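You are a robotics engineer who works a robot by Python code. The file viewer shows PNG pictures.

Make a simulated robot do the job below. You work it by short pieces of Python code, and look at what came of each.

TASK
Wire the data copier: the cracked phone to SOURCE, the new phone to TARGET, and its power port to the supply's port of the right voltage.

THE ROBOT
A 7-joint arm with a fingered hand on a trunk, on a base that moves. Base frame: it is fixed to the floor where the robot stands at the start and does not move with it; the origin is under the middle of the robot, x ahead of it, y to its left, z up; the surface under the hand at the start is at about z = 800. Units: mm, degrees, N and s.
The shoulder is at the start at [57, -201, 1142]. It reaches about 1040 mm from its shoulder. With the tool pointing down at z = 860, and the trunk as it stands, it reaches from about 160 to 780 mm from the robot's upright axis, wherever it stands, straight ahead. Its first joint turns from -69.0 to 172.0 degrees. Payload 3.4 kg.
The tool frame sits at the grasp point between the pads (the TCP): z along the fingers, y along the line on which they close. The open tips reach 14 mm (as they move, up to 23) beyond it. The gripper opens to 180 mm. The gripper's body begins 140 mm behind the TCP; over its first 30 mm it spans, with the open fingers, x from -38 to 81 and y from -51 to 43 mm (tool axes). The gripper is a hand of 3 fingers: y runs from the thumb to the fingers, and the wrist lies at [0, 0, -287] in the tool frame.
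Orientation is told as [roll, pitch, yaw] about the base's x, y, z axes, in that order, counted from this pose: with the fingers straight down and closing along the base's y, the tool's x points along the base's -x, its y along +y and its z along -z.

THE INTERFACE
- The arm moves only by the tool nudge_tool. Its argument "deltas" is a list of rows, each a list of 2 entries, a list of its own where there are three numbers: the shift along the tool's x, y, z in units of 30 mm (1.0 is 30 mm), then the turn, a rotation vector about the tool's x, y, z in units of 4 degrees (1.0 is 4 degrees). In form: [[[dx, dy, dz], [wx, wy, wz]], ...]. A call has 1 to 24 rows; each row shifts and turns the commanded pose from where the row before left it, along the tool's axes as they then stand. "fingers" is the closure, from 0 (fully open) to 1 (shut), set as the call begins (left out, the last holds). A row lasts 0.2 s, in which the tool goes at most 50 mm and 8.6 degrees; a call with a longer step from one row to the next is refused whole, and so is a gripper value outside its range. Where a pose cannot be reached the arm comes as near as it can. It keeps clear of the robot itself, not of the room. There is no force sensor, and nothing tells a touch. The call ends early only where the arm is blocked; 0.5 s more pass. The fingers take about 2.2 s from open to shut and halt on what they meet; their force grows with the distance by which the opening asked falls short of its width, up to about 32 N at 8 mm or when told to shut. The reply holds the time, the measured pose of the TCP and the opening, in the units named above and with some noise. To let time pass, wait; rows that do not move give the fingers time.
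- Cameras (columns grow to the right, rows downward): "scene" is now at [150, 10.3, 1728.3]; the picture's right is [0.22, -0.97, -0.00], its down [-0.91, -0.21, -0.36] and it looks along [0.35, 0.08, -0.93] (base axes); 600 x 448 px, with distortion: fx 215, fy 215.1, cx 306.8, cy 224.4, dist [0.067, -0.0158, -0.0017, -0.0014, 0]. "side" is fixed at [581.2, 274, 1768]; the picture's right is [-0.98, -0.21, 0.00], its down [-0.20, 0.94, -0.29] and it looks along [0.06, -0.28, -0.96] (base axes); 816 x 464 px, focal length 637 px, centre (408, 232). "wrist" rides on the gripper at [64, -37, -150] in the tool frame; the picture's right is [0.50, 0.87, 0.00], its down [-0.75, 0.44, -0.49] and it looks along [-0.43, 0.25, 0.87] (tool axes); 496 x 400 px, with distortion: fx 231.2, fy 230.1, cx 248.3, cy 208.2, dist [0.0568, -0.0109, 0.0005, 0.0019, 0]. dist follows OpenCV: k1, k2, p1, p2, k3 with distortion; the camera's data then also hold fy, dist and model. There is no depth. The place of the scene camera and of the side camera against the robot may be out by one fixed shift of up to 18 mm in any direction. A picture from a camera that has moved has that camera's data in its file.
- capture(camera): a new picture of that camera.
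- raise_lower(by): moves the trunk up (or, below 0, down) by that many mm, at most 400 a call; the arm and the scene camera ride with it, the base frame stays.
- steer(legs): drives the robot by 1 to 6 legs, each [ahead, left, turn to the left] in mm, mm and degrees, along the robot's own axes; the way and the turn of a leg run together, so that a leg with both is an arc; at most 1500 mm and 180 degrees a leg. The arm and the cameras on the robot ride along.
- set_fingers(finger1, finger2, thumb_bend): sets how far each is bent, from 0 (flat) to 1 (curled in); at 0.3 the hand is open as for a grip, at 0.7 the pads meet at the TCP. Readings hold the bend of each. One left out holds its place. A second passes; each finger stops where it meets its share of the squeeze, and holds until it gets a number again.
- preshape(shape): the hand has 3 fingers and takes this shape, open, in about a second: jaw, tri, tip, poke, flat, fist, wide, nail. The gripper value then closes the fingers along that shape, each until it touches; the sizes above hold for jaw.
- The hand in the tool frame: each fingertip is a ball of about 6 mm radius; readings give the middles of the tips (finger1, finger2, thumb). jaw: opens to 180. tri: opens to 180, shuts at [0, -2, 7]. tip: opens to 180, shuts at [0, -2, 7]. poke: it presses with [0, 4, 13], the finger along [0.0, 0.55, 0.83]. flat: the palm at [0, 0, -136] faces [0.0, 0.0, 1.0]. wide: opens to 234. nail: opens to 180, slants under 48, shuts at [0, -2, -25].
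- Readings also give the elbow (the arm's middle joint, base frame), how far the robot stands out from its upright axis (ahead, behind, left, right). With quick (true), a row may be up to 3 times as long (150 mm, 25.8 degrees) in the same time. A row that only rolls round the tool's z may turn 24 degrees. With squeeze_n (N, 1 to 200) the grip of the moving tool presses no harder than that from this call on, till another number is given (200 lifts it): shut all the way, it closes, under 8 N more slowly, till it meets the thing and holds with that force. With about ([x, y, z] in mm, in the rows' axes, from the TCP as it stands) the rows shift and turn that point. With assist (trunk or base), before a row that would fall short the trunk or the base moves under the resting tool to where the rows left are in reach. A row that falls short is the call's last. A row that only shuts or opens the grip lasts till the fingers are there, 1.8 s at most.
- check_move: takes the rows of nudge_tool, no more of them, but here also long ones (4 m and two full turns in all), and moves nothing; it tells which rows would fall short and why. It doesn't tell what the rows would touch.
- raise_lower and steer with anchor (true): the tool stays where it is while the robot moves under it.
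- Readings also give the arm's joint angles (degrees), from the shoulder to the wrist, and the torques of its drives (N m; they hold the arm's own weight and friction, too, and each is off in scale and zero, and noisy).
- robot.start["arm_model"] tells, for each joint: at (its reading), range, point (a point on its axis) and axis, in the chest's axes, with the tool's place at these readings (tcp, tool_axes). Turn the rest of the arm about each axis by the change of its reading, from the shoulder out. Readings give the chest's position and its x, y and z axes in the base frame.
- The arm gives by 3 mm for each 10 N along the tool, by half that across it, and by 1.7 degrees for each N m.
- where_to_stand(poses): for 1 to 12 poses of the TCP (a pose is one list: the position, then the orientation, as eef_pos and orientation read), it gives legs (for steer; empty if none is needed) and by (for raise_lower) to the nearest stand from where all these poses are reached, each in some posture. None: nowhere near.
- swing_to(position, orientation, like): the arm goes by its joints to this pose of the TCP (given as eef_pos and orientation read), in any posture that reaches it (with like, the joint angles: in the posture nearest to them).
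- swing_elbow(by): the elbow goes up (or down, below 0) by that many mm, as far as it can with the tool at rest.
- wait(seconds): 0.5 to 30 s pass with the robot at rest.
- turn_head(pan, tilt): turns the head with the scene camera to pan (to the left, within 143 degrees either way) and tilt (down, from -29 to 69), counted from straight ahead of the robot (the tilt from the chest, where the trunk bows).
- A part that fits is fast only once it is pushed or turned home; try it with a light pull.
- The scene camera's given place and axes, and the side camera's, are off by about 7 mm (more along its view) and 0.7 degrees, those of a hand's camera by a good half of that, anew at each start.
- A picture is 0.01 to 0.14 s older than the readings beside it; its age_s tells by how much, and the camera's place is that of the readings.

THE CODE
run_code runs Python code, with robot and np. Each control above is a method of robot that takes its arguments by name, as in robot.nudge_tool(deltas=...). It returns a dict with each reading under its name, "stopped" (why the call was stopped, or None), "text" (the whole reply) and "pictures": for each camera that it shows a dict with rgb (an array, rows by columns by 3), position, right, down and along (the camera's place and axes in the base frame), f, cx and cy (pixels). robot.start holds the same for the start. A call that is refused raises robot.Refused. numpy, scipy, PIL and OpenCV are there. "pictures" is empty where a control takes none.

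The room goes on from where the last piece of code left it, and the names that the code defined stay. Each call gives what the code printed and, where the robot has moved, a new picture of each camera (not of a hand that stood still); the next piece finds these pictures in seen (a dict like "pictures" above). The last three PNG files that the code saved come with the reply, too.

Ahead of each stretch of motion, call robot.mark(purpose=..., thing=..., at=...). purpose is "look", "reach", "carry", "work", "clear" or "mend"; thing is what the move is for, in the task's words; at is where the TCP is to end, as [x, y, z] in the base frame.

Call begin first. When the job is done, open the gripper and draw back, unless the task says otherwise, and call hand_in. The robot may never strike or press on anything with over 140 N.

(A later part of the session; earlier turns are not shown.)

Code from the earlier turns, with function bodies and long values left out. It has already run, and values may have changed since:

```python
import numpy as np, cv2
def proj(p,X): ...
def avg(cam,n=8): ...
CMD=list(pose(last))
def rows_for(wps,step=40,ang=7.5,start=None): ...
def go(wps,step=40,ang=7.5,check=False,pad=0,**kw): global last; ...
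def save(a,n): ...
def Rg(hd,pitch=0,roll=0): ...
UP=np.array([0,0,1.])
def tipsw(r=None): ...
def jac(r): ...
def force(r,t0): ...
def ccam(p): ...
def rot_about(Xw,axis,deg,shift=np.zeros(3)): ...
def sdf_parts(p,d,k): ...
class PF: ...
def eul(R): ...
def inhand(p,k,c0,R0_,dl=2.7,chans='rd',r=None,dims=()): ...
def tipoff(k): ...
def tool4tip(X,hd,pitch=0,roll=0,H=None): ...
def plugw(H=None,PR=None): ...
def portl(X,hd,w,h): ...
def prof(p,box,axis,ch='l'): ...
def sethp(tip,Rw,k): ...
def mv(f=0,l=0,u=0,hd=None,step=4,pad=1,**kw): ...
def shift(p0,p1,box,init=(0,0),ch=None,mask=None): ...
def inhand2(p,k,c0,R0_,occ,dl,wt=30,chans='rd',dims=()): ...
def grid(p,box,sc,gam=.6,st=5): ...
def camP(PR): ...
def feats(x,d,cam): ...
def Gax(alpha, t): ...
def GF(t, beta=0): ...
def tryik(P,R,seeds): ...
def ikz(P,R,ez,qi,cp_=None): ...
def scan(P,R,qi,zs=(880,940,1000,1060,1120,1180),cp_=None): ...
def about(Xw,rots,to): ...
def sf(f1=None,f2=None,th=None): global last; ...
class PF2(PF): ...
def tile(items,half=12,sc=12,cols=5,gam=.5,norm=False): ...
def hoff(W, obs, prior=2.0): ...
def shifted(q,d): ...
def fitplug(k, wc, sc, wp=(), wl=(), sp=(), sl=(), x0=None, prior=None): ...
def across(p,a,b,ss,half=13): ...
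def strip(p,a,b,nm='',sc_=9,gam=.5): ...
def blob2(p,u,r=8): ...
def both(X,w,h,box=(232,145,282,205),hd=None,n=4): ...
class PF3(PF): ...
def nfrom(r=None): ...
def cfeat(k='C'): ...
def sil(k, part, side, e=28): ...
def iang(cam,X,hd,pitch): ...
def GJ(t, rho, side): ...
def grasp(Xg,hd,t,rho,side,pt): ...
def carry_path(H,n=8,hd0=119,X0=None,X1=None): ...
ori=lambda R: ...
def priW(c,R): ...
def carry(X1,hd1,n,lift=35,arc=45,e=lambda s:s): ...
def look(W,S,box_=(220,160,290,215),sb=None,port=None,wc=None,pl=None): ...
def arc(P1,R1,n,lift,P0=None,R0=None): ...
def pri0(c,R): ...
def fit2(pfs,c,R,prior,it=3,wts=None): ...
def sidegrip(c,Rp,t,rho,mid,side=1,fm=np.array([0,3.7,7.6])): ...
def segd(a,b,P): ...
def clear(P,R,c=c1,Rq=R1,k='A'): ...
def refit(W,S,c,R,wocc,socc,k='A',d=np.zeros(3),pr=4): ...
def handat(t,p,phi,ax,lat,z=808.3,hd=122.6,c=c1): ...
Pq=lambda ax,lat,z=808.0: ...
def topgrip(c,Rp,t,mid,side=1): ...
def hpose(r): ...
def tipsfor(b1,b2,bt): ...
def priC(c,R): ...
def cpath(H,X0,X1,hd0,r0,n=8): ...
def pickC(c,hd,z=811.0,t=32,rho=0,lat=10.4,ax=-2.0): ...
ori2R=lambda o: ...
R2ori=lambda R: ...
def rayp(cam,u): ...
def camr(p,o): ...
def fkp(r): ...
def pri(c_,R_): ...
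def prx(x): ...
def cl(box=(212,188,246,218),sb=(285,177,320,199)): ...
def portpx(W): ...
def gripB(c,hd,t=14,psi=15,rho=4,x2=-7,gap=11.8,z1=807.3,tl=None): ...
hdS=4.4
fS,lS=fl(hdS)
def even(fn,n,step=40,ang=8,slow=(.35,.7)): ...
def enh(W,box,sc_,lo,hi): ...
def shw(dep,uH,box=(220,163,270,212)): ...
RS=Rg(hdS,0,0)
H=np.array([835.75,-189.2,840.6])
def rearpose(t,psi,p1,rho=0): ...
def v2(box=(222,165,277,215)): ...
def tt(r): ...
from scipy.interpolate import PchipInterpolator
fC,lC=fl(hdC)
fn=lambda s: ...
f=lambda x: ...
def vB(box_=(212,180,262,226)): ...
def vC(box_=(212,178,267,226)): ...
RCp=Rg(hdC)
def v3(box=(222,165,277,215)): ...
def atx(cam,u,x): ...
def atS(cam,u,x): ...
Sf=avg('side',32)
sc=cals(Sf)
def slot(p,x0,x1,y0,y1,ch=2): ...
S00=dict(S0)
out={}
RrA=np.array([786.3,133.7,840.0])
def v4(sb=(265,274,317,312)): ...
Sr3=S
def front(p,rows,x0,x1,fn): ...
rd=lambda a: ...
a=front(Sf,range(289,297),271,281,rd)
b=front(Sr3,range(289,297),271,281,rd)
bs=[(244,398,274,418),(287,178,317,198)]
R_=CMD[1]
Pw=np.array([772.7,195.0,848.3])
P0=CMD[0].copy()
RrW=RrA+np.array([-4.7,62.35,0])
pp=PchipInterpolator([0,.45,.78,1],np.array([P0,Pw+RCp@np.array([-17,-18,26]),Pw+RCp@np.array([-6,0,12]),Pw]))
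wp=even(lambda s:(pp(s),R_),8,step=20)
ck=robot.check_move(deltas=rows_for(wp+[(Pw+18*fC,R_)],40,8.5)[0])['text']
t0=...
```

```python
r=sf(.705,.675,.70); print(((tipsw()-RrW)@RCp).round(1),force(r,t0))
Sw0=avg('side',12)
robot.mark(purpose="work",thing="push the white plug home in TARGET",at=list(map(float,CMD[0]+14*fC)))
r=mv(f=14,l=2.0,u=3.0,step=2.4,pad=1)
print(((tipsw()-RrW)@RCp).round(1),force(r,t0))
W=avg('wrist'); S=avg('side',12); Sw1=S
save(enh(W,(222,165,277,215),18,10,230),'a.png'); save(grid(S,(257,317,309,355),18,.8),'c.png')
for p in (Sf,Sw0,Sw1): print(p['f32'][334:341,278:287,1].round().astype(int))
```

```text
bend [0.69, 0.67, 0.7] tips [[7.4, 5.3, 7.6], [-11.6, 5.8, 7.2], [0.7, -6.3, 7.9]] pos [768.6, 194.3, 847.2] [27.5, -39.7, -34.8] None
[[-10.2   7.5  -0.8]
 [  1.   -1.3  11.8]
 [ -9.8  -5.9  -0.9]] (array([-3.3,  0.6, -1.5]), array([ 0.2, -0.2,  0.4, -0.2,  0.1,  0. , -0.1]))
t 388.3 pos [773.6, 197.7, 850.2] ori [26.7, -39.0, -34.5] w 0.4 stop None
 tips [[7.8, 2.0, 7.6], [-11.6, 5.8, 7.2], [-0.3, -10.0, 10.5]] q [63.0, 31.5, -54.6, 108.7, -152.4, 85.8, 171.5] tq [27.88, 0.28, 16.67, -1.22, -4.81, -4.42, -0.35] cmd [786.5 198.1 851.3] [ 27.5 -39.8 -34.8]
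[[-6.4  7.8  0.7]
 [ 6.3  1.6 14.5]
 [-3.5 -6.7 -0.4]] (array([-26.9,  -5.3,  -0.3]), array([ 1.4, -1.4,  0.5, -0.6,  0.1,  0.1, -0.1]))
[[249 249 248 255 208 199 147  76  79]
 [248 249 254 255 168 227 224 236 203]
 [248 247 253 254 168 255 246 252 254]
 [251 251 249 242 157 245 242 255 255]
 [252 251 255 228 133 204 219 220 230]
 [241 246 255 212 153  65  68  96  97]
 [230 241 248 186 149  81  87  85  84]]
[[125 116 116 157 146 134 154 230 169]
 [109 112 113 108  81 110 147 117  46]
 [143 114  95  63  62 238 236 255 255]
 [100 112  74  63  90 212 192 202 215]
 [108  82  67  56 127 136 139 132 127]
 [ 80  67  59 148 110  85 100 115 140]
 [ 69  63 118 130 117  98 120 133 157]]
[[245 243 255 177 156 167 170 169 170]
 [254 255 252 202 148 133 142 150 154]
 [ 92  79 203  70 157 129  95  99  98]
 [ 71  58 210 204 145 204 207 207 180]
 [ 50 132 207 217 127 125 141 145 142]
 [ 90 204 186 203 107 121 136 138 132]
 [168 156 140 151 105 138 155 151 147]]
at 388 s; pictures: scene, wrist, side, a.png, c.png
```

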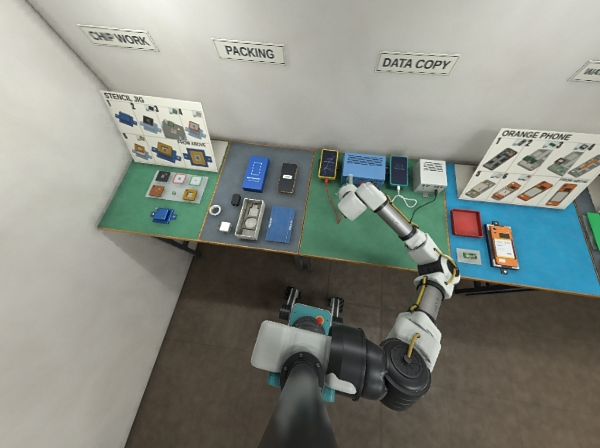

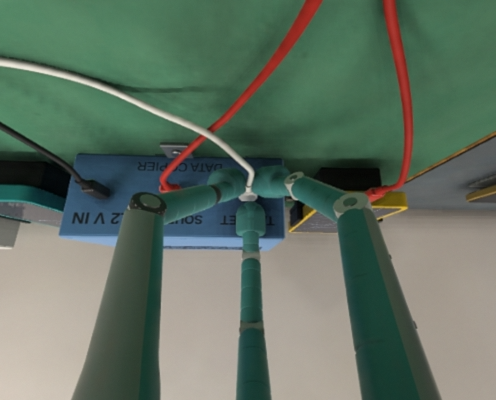

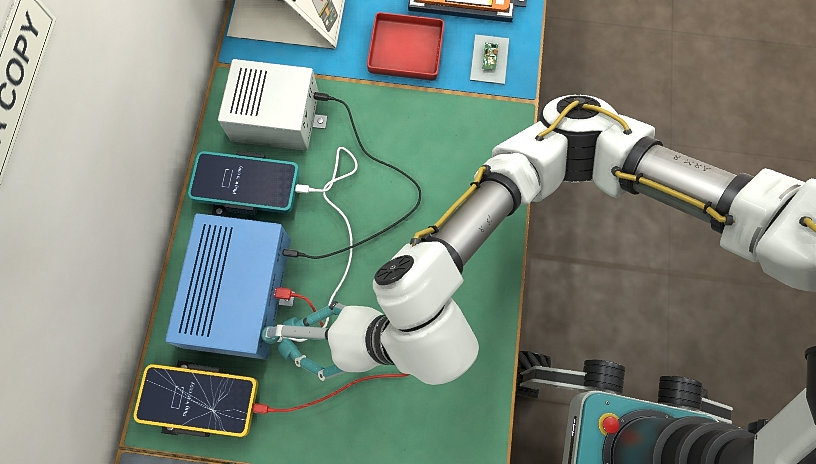

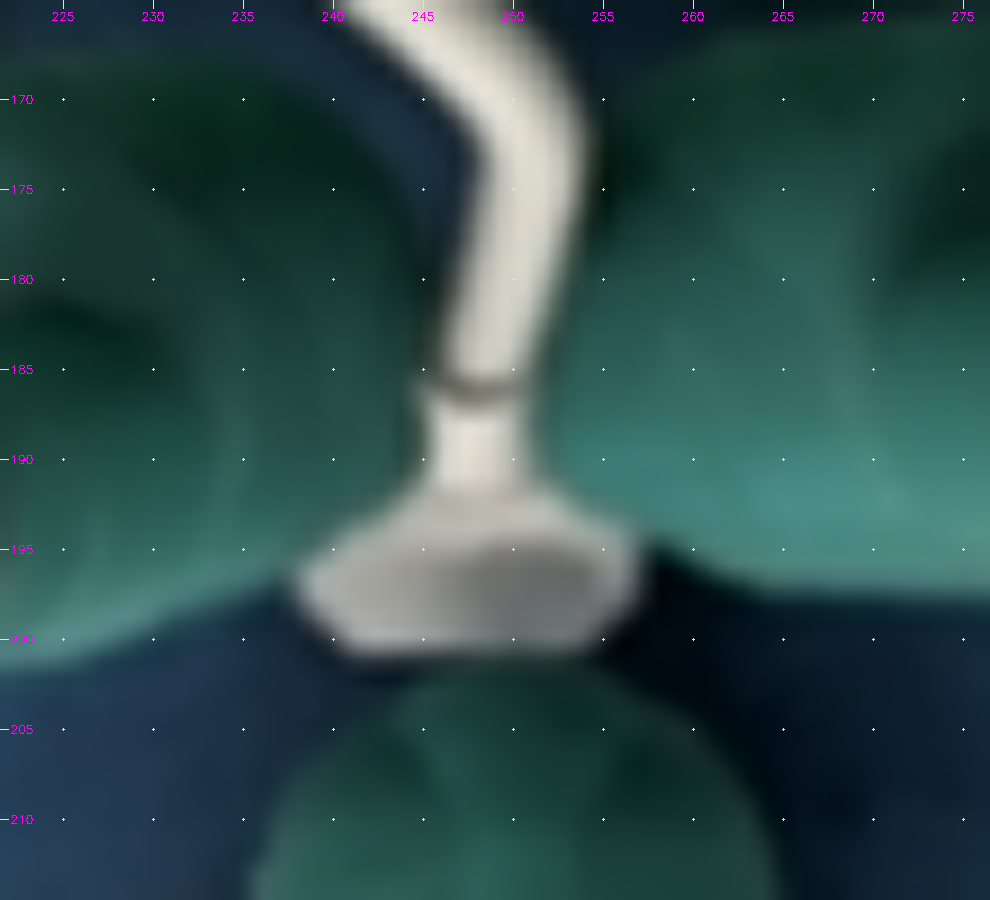

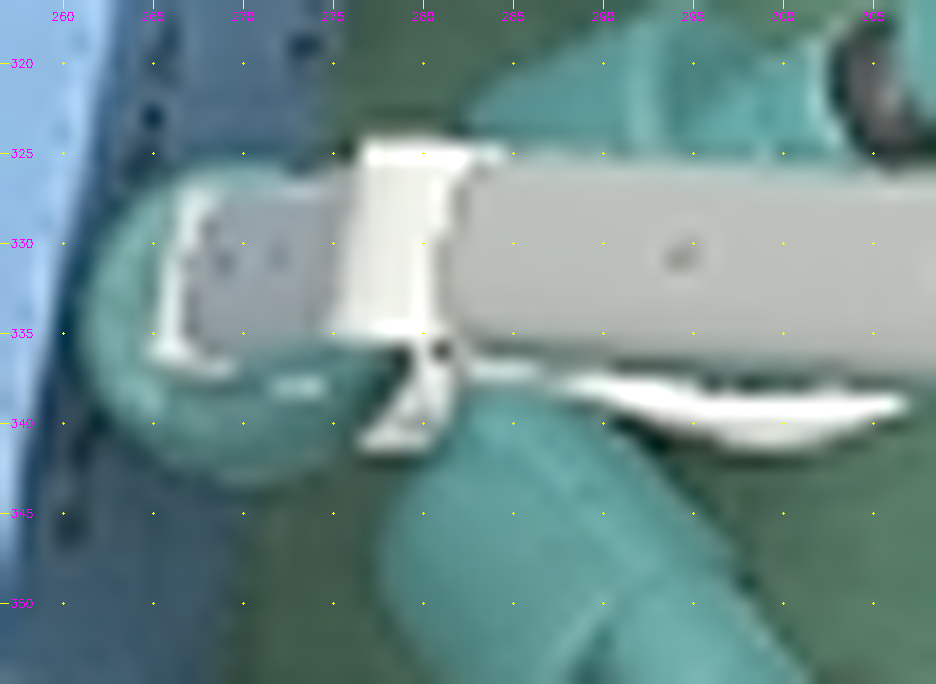

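```python
R_=CMD[1]; Pu=np.array([774.5,195.5,848.5])
RrS=H+RS@np.array([-23.6,-0.8,-2.0]); Ps=RrS+RS@np.array([-9.2,-0.3,6.9]); Rs_=ori2R([27.5,-39.8,-34.7])
pp=PchipInterpolator([0,.07,.17,.5,.83,.93,1],np.array([Pu,Pu-8*fC+12*UP,Pu-26*fC+38*UP-18*lC,[760,0,905],Ps-22*fS+38*UP+18*lS,Ps-7*fS+13*UP,Ps]))
wp=even(lambda s:(pp(s),Rs_),18,step=32,slow=(.25,.5,.8))
ck=robot.check_move(deltas=rows_for([(Pu,R_)]+wp+[(Ps+16*fS,Rs_)],45,8.5)[0])['text']; print(ck)
if 'every row' in ck:
    robot.mark(purpose="clear",thing="white plug in TARGET",at=list(map(float,Pu)))
    r=go([(Pu,R_)],step=5); print(force(r,t0))
    r=sf(.665,.675,.64)
    robot.mark(purpose="reach",thing="back of the power plug in the supply's 12 V port",at=list(map(float,Ps)))
    r=go(wp,step=45,pad=1,squeeze_n=20); t0=np.array(r['joint torques'])
    W=avg('wrist'); S=avg('side',12); v2()
    print(((tipsw()-RrS)@RS).round(1))
```

```text
rows needed 14.355929626935009 per row 0.950723816353312
every row is in reach
fingertips at the last pose, as now bent (base frame): [[819.0, -186.0, 837.0], [831.0, -191.0, 851.0], [822.0, -200.0, 836.0]]
t 389.6 pos [772.5, 194.9, 848.3] ori [27.4, -39.6, -34.8] w 0.1 stop None
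 tips [[8.2, 4.9, 7.6], [-11.6, 5.8, 7.2], [0.5, -8.4, 8.3]] q [62.1, 32.4, -54.4, 110.3, -153.3, 85.5, 172.1] tq [20.25, 1.79, 12.02, 2.9, -0.99, -1.2, -0.23] cmd [774.5 195.5 848.5] [ 27.5 -39.8 -34.8]
(array([-5.4, -0.9, -0.5]), array([-0.1, -0.1,  0.2, -0. ,  0. ,  0. , -0. ]))
bend [0.66, 0.67, 0.64] tips [[13.1, 8.1, 7.1], [-11.6, 5.8, 7.2], [0.3, -20.1, 7.3]] pos [774.0, 193.8, 849.8] [27.6, -39.8, -34.9] None
t 395.1 pos [801.4, -191.8, 846.1] ori [27.7, -39.8, -35.1] w 16.3 stop None
 tips [[13.1, 8.1, 7.1], [-12.4, 7.0, 7.9], [0.3, -20.1, 7.3]] q [48.8, 71.4, -41.7, 90.6, -112.8, 45.2, 131.0] tq [12.82, 12.89, 11.48, 1.88, 0.61, -0.31, -0.21] cmd [ 803.1 -192.8  845.5] [ 27.5 -39.8 -34.7]
[[-10.7  14.3  -2.8]
 [  4.6   0.9  12.6]
 [-12.4 -16.6  -4.8]]
at 395 s; pictures: scene, wrist, side, a.png, c.png
```

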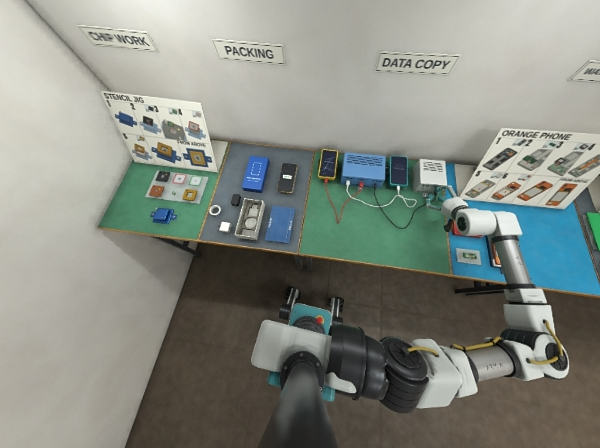

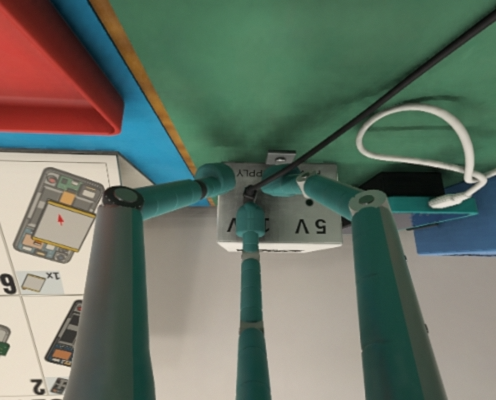

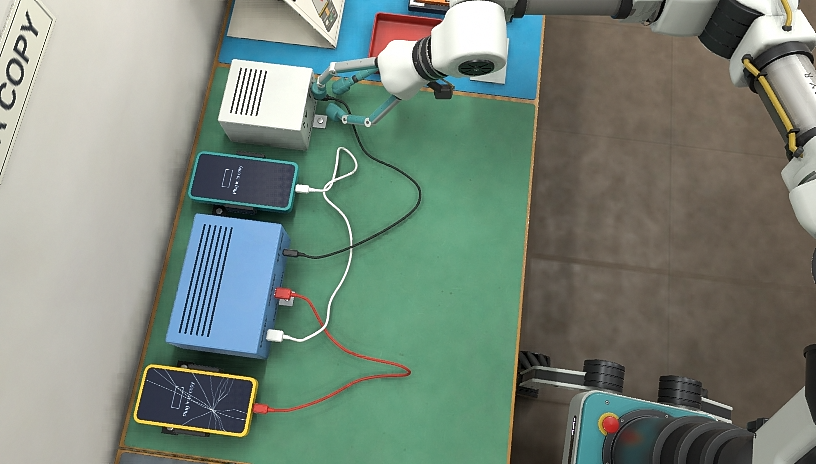

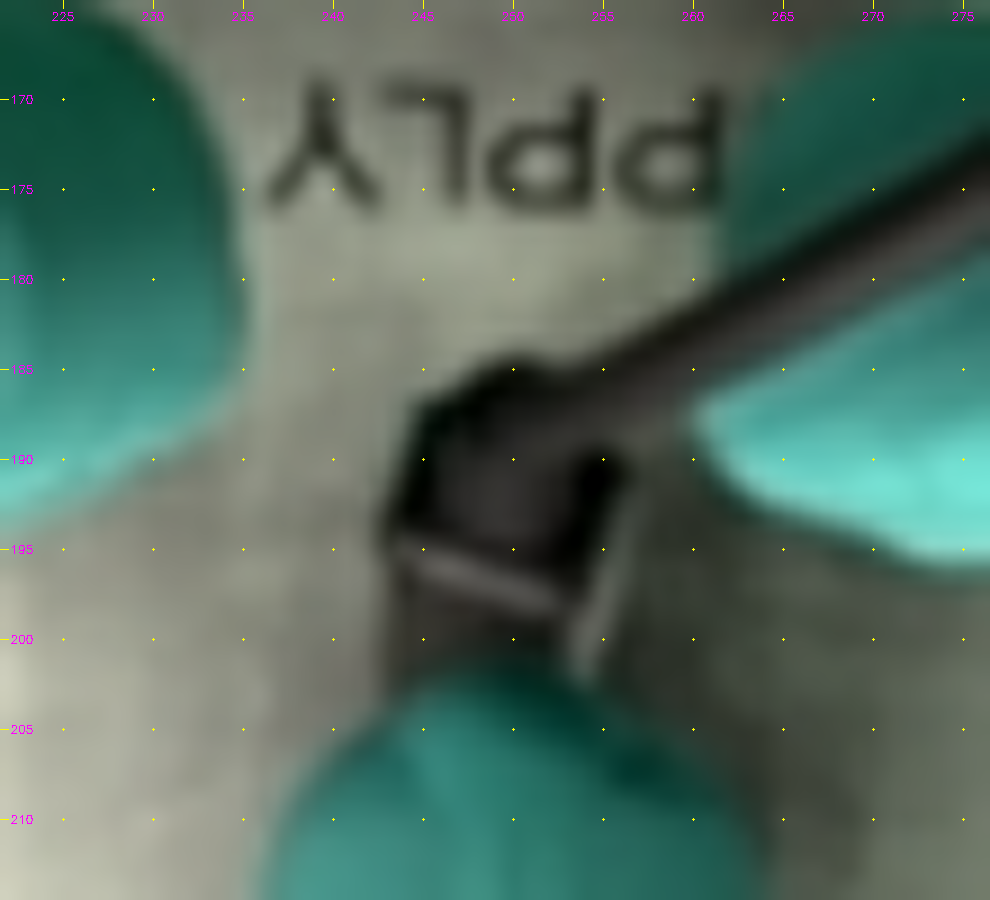

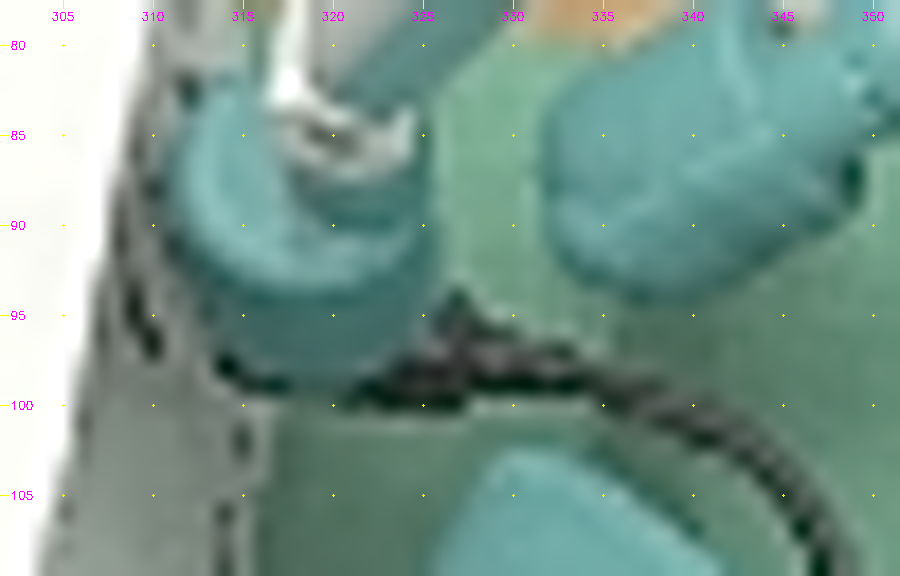

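```python
Ss0=S
r=mv(f=0.6,u=1.4,hd=hdS,pad=0); t0=np.array(r['joint torques'])
r=sf(.707,.675,.70); print(((tipsw()-RrS)@RS).round(1),force(r,t0))
robot.mark(purpose="work",thing="push the power plug home in the supply's 12 V port",at=list(map(float,CMD[0]+13*fS+3*UP)))
r=go([(CMD[0]+2.5*fS+1.3*UP,CMD[1]),(CMD[0]+9*fS+2.6*UP+1.0*lS,CMD[1])],step=2.2,pad=1)
print(((tipsw()-RrS)@RS).round(1),force(r,t0))
W=avg('wrist'); S=avg('side',12); v2(); Ss1=S
```

```text
t 396.0 pos [801.3, -192.7, 847.5] ori [27.7, -39.8, -35.1] w 16.3 stop None
 tips [[13.1, 8.1, 7.1], [-8.5, 6.5, 5.4], [0.3, -20.1, 7.3]] q [48.9, 71.4, -41.6, 90.5, -112.7, 45.3, 130.9] tq [12.68, 13.47, 11.36, 1.86, 0.71, -0.29, -0.23] cmd [ 803.7 -192.8  846.9] [ 27.5 -39.8 -34.7]
bend [0.69, 0.67, 0.7] tips [[5.5, 6.8, 7.7], [-12.4, 8.7, 5.2], [0.2, -5.4, 7.0]] pos [801.6, -194.4, 846.4] [27.5, -39.7, -34.9] None
[[-6.2  6.8  1.4]
 [ 3.2 -0.2 15.3]
 [-7.7 -6.4  1. ]] (array([-3.6, -0.3, -0.6]), array([ 0.8, -0.5,  0.2, -0.2,  0. ,  0. , -0. ]))
t 399.3 pos [804.3, -194.3, 846.3] ori [26.9, -39.3, -34.6] w 0.0 stop None
 tips [[8.2, 6.0, 7.2], [-11.7, 7.0, 6.1], [-0.2, -5.9, 5.9]] q [49.8, 70.3, -41.7, 89.3, -112.8, 46.9, 130.1] tq [19.3, 9.39, 16.63, 3.11, 0.71, -4.0, -0.22] cmd [ 812.6 -191.1  849.5] [ 27.5 -39.8 -34.7]
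[[-5.8  7.3 -0.4]
 [ 5.7 -1.5 13.4]
 [-5.8 -7.1  1.7]] (array([-14.8,  -3. ,  -3.6]), array([-0.1, -0.3,  0.3,  0.2, -0.1,  0. ,  0. ]))
at 399 s; pictures: scene, wrist, side, a.png, c.png
```

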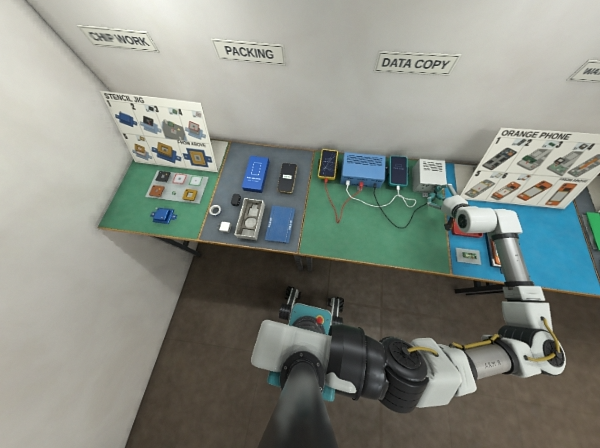

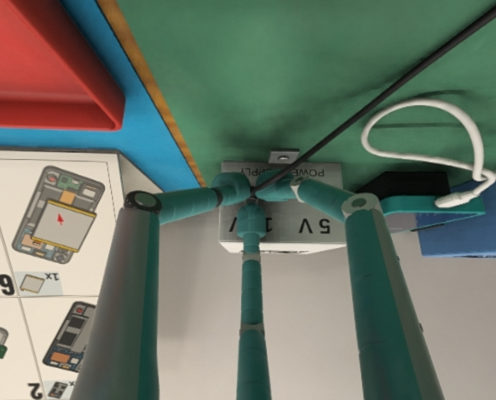

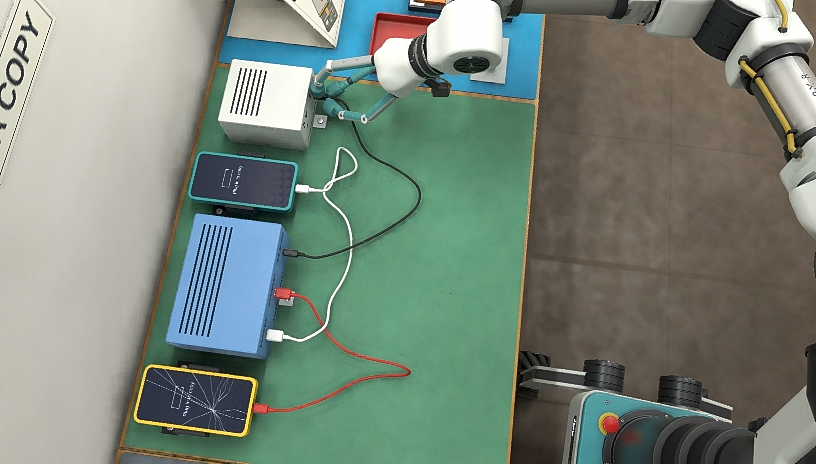

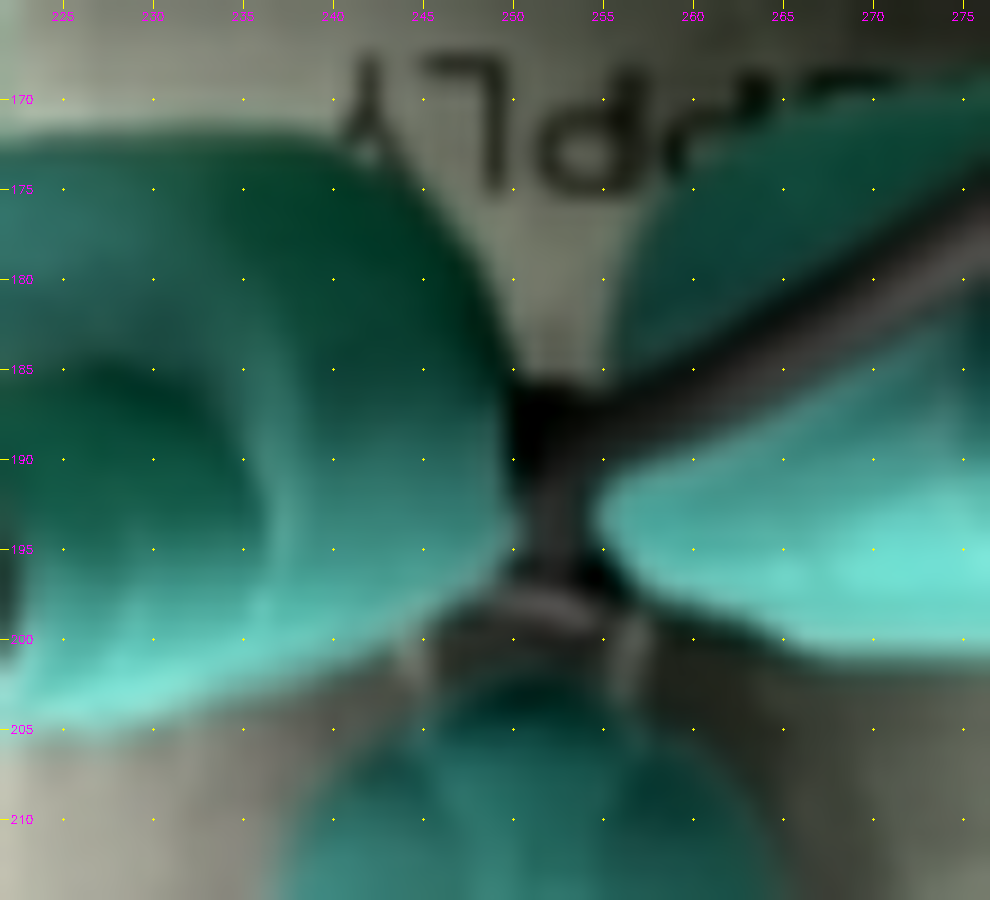

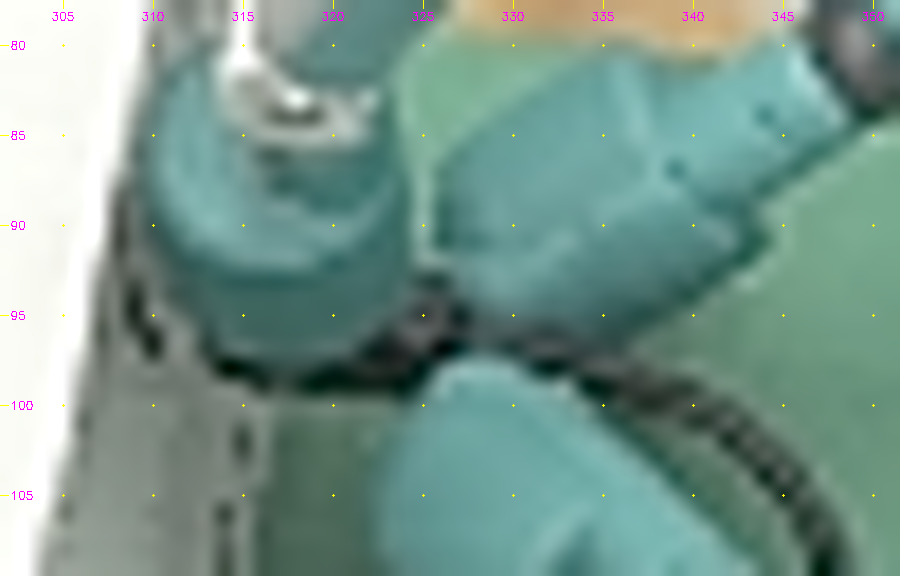

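```python
r=mv(f=5,l=1.6,u=1.4,hd=hdS,step=1.9,pad=1)
print(((tipsw()-RrS)@RS).round(1),force(r,t0))
W=avg('wrist'); S=avg('side',12); v2(); Ss2=S
for p in (Ss0,Ss1,Ss2):
    g=p['f32'][...,1]; g=g/np.median(g[104:112,306:311])*140; print(g[96:101,310:317].round().astype(int),g[92:97,323:330].round().astype(int),sep='\n')
```

```text
t 400.8 pos [809.6, -192.3, 850.8] ori [26.9, -39.2, -34.6] w 2.8 stop None
 tips [[13.7, 2.5, 7.8], [-9.9, 6.9, 6.0], [0.0, -8.8, 8.2]] q [50.6, 69.5, -41.6, 88.6, -112.9, 47.7, 129.7] tq [18.18, 7.88, 14.78, 2.98, 0.89, -3.62, -0.29] cmd [ 817.5 -189.1  850.9] [ 27.5 -39.8 -34.7]
[[-4.5  8.6 -1. ]
 [ 9.9  0.9 16.7]
 [ 0.2 -8.   3.4]] (array([-15.5,  -4.2,  -0.7]), array([ 0.6, -0.4,  0.2, -0.1,  0. ,  0. , -0.1]))
[[ 33 120 106  89  81  82  81]
 [ 29 117 111  92  57  85  82]
 [106 113 101 115  14  49  90]
 [104 105  95 121 116  43  36]
 [113 102 101 106 112 128 142]]
[[136  94  96 130 167 152 150]
 [ 93  96  98 129 165 162 154]
 [ 91  91 101 111  63 148 148]
 [ 89  89  97  59  54  82 168]
 [ 86  88 102  55  53  35  55]]
[[ 32 113 116  57  85  80  77]
 [ 29 115 111  45  65  91  81]
 [111 106 110  80  10  12  32]
 [102 102 102 109 110  89  33]
 [125 120 104 111 118 126 125]]
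[[ 89  90 147 143 129 143 155]
 [ 84  84  61  54 111 132 158]
 [ 81  91  70  58  76 105 132]
 [ 80  68  43  57  22  66  88]
 [ 41  69  79  50  37  65  69]]
[[ 61  79  59  74  75  76  74]
 [ 31 122 107  72  72  75  77]
 [115  99 107  70  17  23  24]
 [109  96  94 105  42  23  24]
 [107  96  96  98 104 121 114]]
[[159 109 137 148 142 135 114]
 [143  87  98 135 125 115 113]
 [ 39  59  69  89 115  99  92]
 [ 72  68  67  57  62  64  61]
 [ 72  69  70  84  44  43  39]]
at 401 s; pictures: scene, wrist, side, a.png, c.png
```

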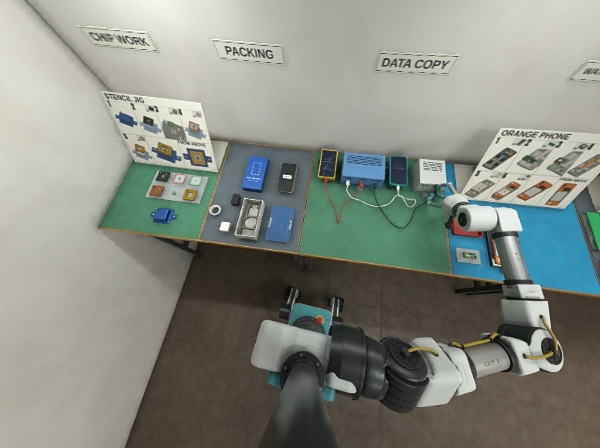

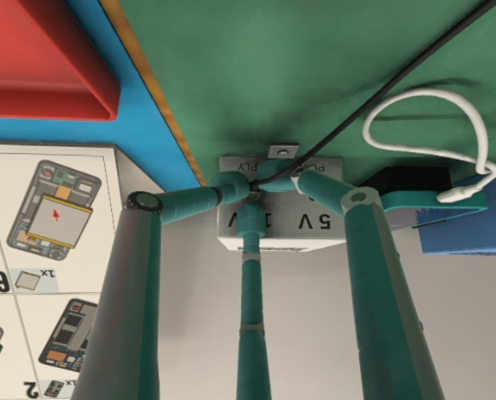

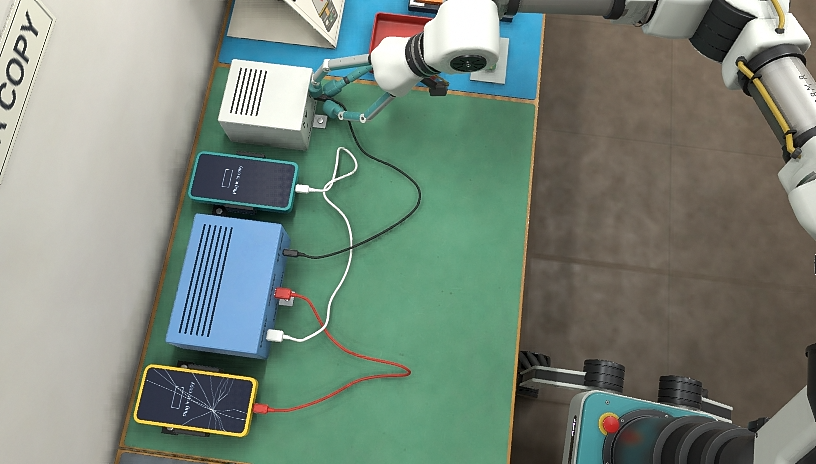

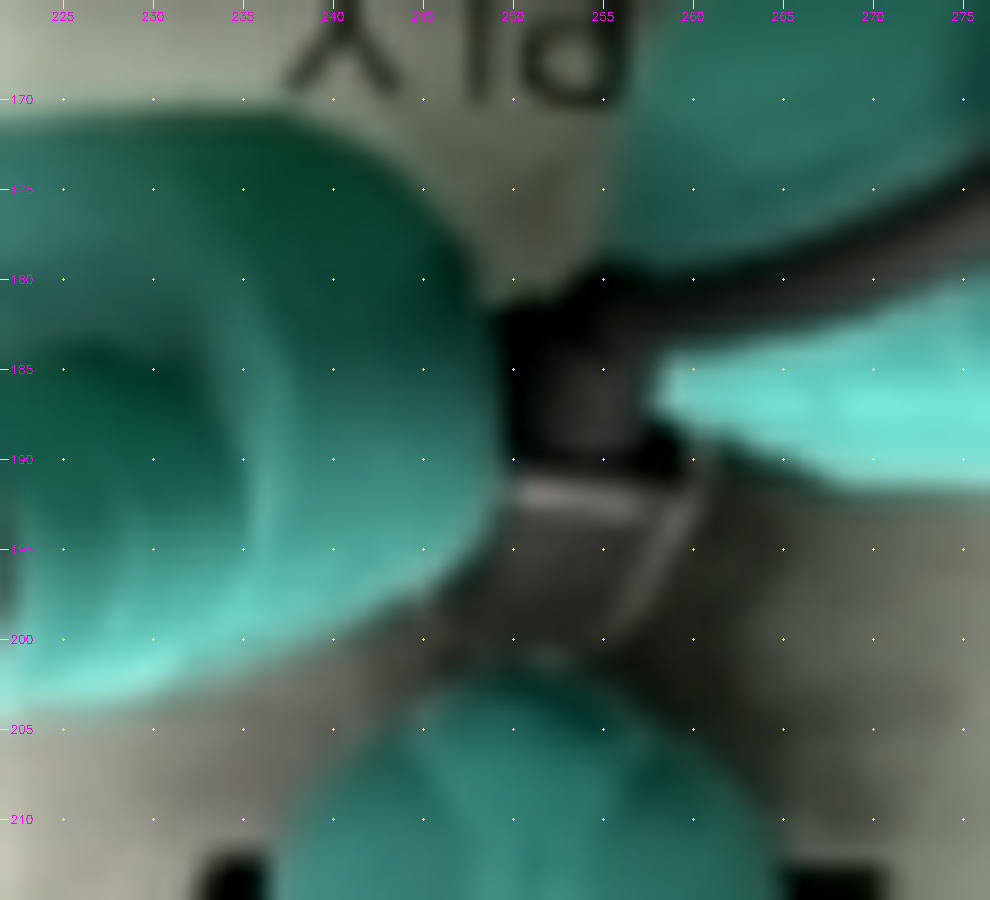

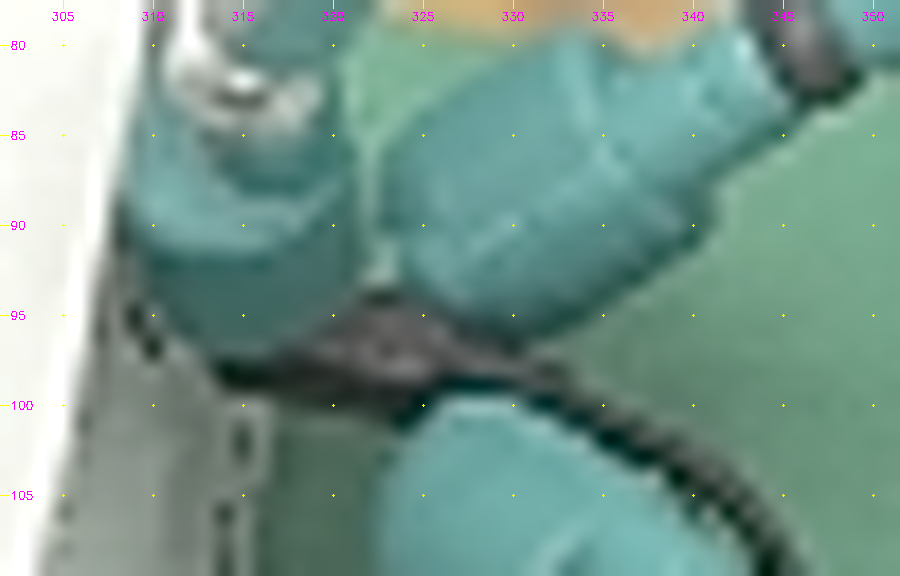

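```python
R_=CMD[1]; Pu=np.array([809.0,-192.3,849.0]); Pout=Pu-45*fS+42*UP
robot.mark(purpose="clear",thing="power plug in the supply's 12 V port",at=list(map(float,Pout)))
r=go([(Pu,R_)],step=5); print(force(r,t0))
r=sf(.655,.675,.62)
r=go([(Pu-5*fS+4*UP,R_),(Pu-14*fS+14*UP,R_),(Pu-30*fS+29*UP,R_),(Pout,R_)],step=25)
S=avg('side',32); Sg=S
b=(306,86,338,106); save(np.vstack([grid(Sf,b,26,.8),grid(S,b,26,.8)]),'c.png')
for p in (Sf,S):
    g=p['f32'][...,1]; g=g/np.median(g[104:112,306:311])*140; print(g[91:100,310:317].round().astype(int))
h=out['supply B'][0]
for p in (Sf,S):
    c0=h-12*fS; ps=PF3(p,sc,'B',c0,Rg(hdS),chans='rg')
    c,R=fit2([ps],c0,Rg(hdS),lambda c,R:np.array([(c[2]-840.6)/.1,eul(R)[1]/2,eul(R)[2]/6,(eul(R)[0]-hdS)/3])); print('gap',(h-c)@fS-11)
```

```text
t 401.8 pos [806.0, -193.2, 847.4] ori [27.2, -39.5, -34.8] w 1.8 stop None
 tips [[13.4, 5.7, 8.2], [-9.9, 6.9, 6.0], [0.5, -5.5, 6.2]] q [49.6, 70.6, -41.4, 89.5, -112.7, 46.5, 130.1] tq [15.21, 10.89, 13.01, 4.05, 1.23, -1.57, -0.21] cmd [ 809.  -192.3  849. ] [ 27.5 -39.8 -34.7]
(array([-3.4, -3.4, -2.1]), array([ 0.2, -0.1,  0.1,  0.3, -0.1,  0. ,  0. ]))
bend [0.65, 0.67, 0.62] tips [[15.0, 7.0, 7.8], [-11.0, 6.0, 6.8], [0.1, -24.9, 7.0]] pos [807.8, -191.2, 849.7] [27.5, -39.9, -35.0] None
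t 404.9 pos [764.1, -195.6, 892.8] ori [27.5, -39.9, -35.0] w 21.7 stop None
 tips [[14.9, 8.6, 7.2], [-11.0, 6.0, 6.8], [0.1, -24.9, 7.0]] q [47.8, 79.0, -39.2, 98.1, -109.0, 47.1, 133.7] tq [12.47, 14.14, 12.55, 0.63, 0.78, -0.39, -0.28] cmd [ 764.1 -195.8  891. ] [ 27.5 -39.8 -34.7]
[[150  28 149 134 138 146 149]
 [153  43 133 110 117  23  70]
 [143 136 124  85  29  30  43]
 [145 128 131 150  26  52  62]
 [150 134 119  91  32  97  88]
 [ 35 142 124  63  16  29  37]
 [ 32 140 136  78  12  25  27]
 [141 128 118 109  17  19  26]
 [134 123 111 119 116  49  38]]
[[160  31 162 147 154 159 162]
 [168  47 141 120 118  56  71]
 [155 146 134  86  24  73  68]
 [156 135 151  60  60  78  76]
 [160 143 146  29  54  82  75]
 [ 38 148 138  23  66 100  87]
 [ 35 146 147  40  12  27  39]
 [147 133 126 107  18  27  20]
 [138 125 116 134  77  37  28]]
[ 820.29 -191.49  840.51] [ 5.02  1.05 16.38]
gap 2.088208637239724
[ 821.18 -190.92  840.54] [6.01 4.26 4.14]
gap 1.152044866949554
at 405 s; pictures: scene, wrist, side, c.png
```

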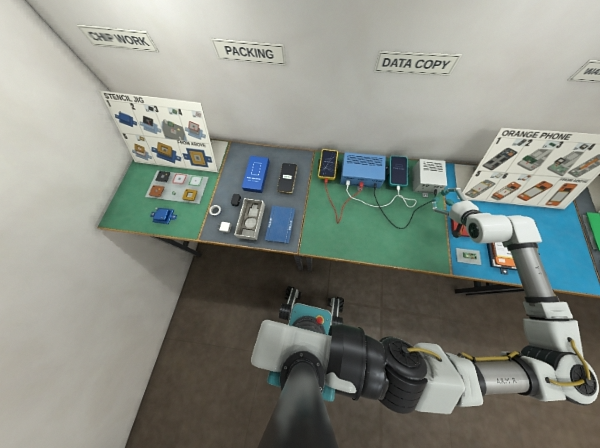

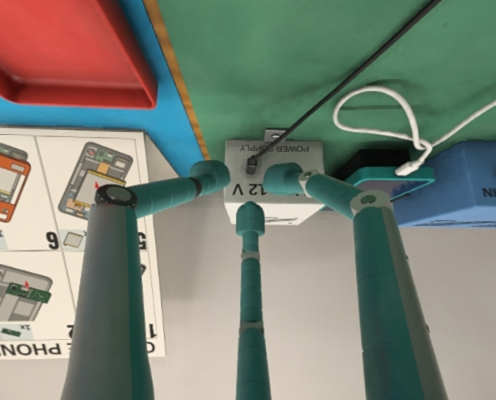

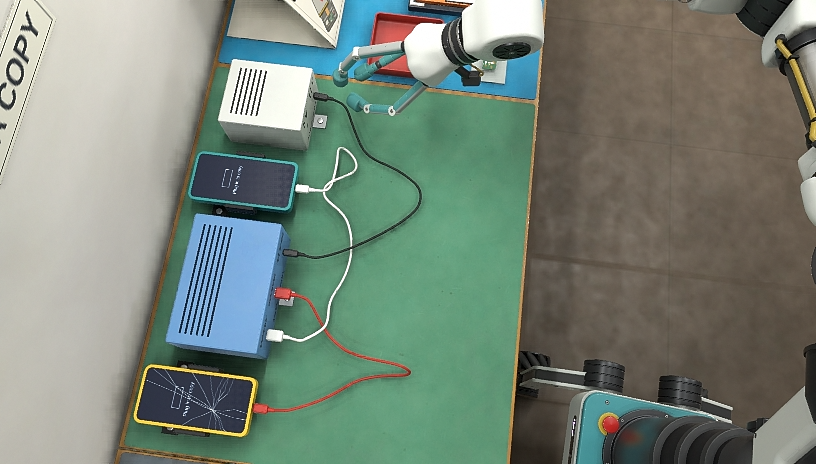

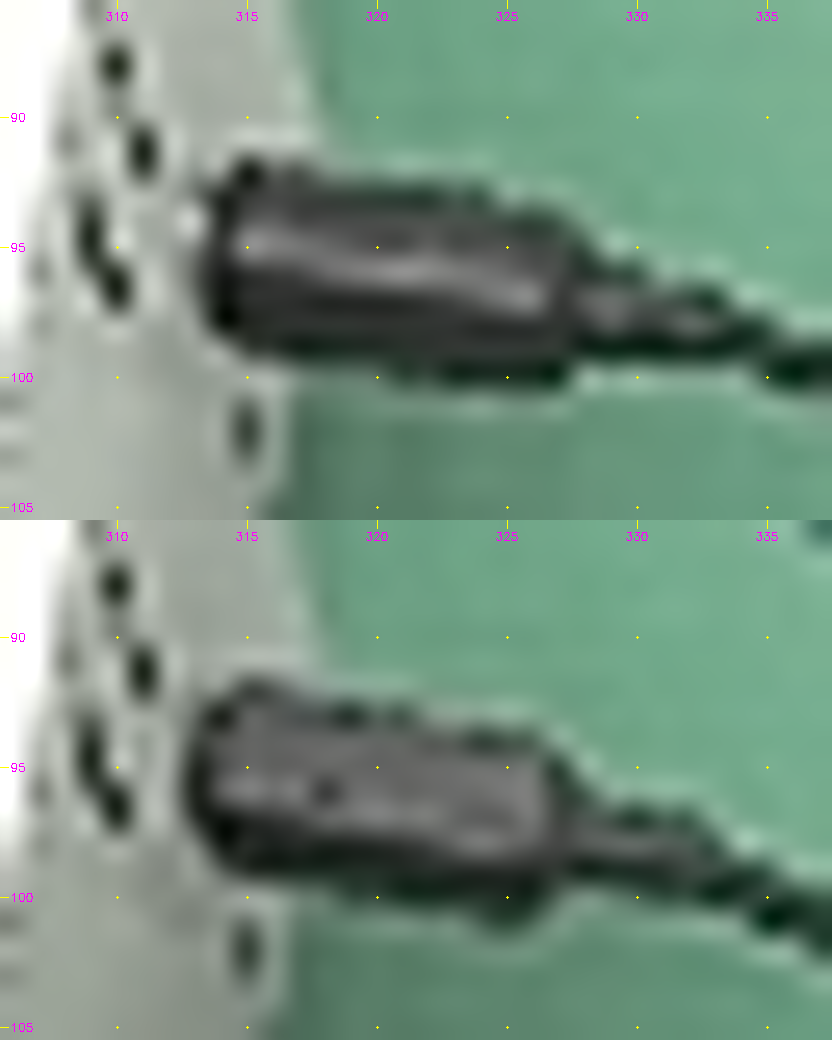

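```python
R_=CMD[1]; P0=CMD[0].copy(); Pe=P0+np.array([-75,0,115])
wp=[(P0+(Pe-P0)*s,R_) for s in (.12,.32,.55,.75,.9,.97,1)]
ck=robot.check_move(deltas=rows_for(wp,45,8.5)[0])['text']; print(ck)
if 'every row' in ck:
    robot.mark(purpose="clear",thing="the wired data copier",at=list(map(float,Pe)))
    r=go(wp,step=45,pad=3,fingers=0.0)
S=avg('side',32); W=avg('wrist',8)
save(cv2.resize(S['rgb'][40:455,125:460],None,fx=3,fy=3,interpolation=cv2.INTER_CUBIC),'a.png')
bs=[(306,86,336,106),(287,178,317,198),(275,243,305,263),(268,283,298,303),(260,326,290,346),(244,398,274,418)]
T=[grid(S,b,16,.8) for b in bs]; save(np.vstack([np.hstack(T[:3]),np.hstack(T[3:])]),'c.png')
save(cv2.resize(W['rgb'][::-1,::-1],None,fx=2,fy=2,interpolation=cv2.INTER_CUBIC),'b.png')
```

```text
every row is in reach
fingertips at the last pose, as now bent (base frame): [[687.0, -180.0, 995.0], [701.0, -195.0, 1011.0], [686.0, -218.0, 993.0]]
t 406.9 pos [687.7, -196.5, 1007.4] ori [27.5, -39.9, -35.0] w 178.7 stop None
 tips [[83.0, 47.1, 7.6], [-82.1, 47.8, 6.4], [0.3, -96.9, 7.2]] q [49.9, 94.7, -33.9, 109.5, -95.9, 51.7, 135.2] tq [8.48, 14.73, 11.9, -1.67, 0.74, -0.52, -0.29] cmd [ 689.1 -195.8 1006. ] [ 27.5 -39.8 -34.7]
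at 407 s; pictures: scene, wrist, side, a.png, c.png, b.png
```

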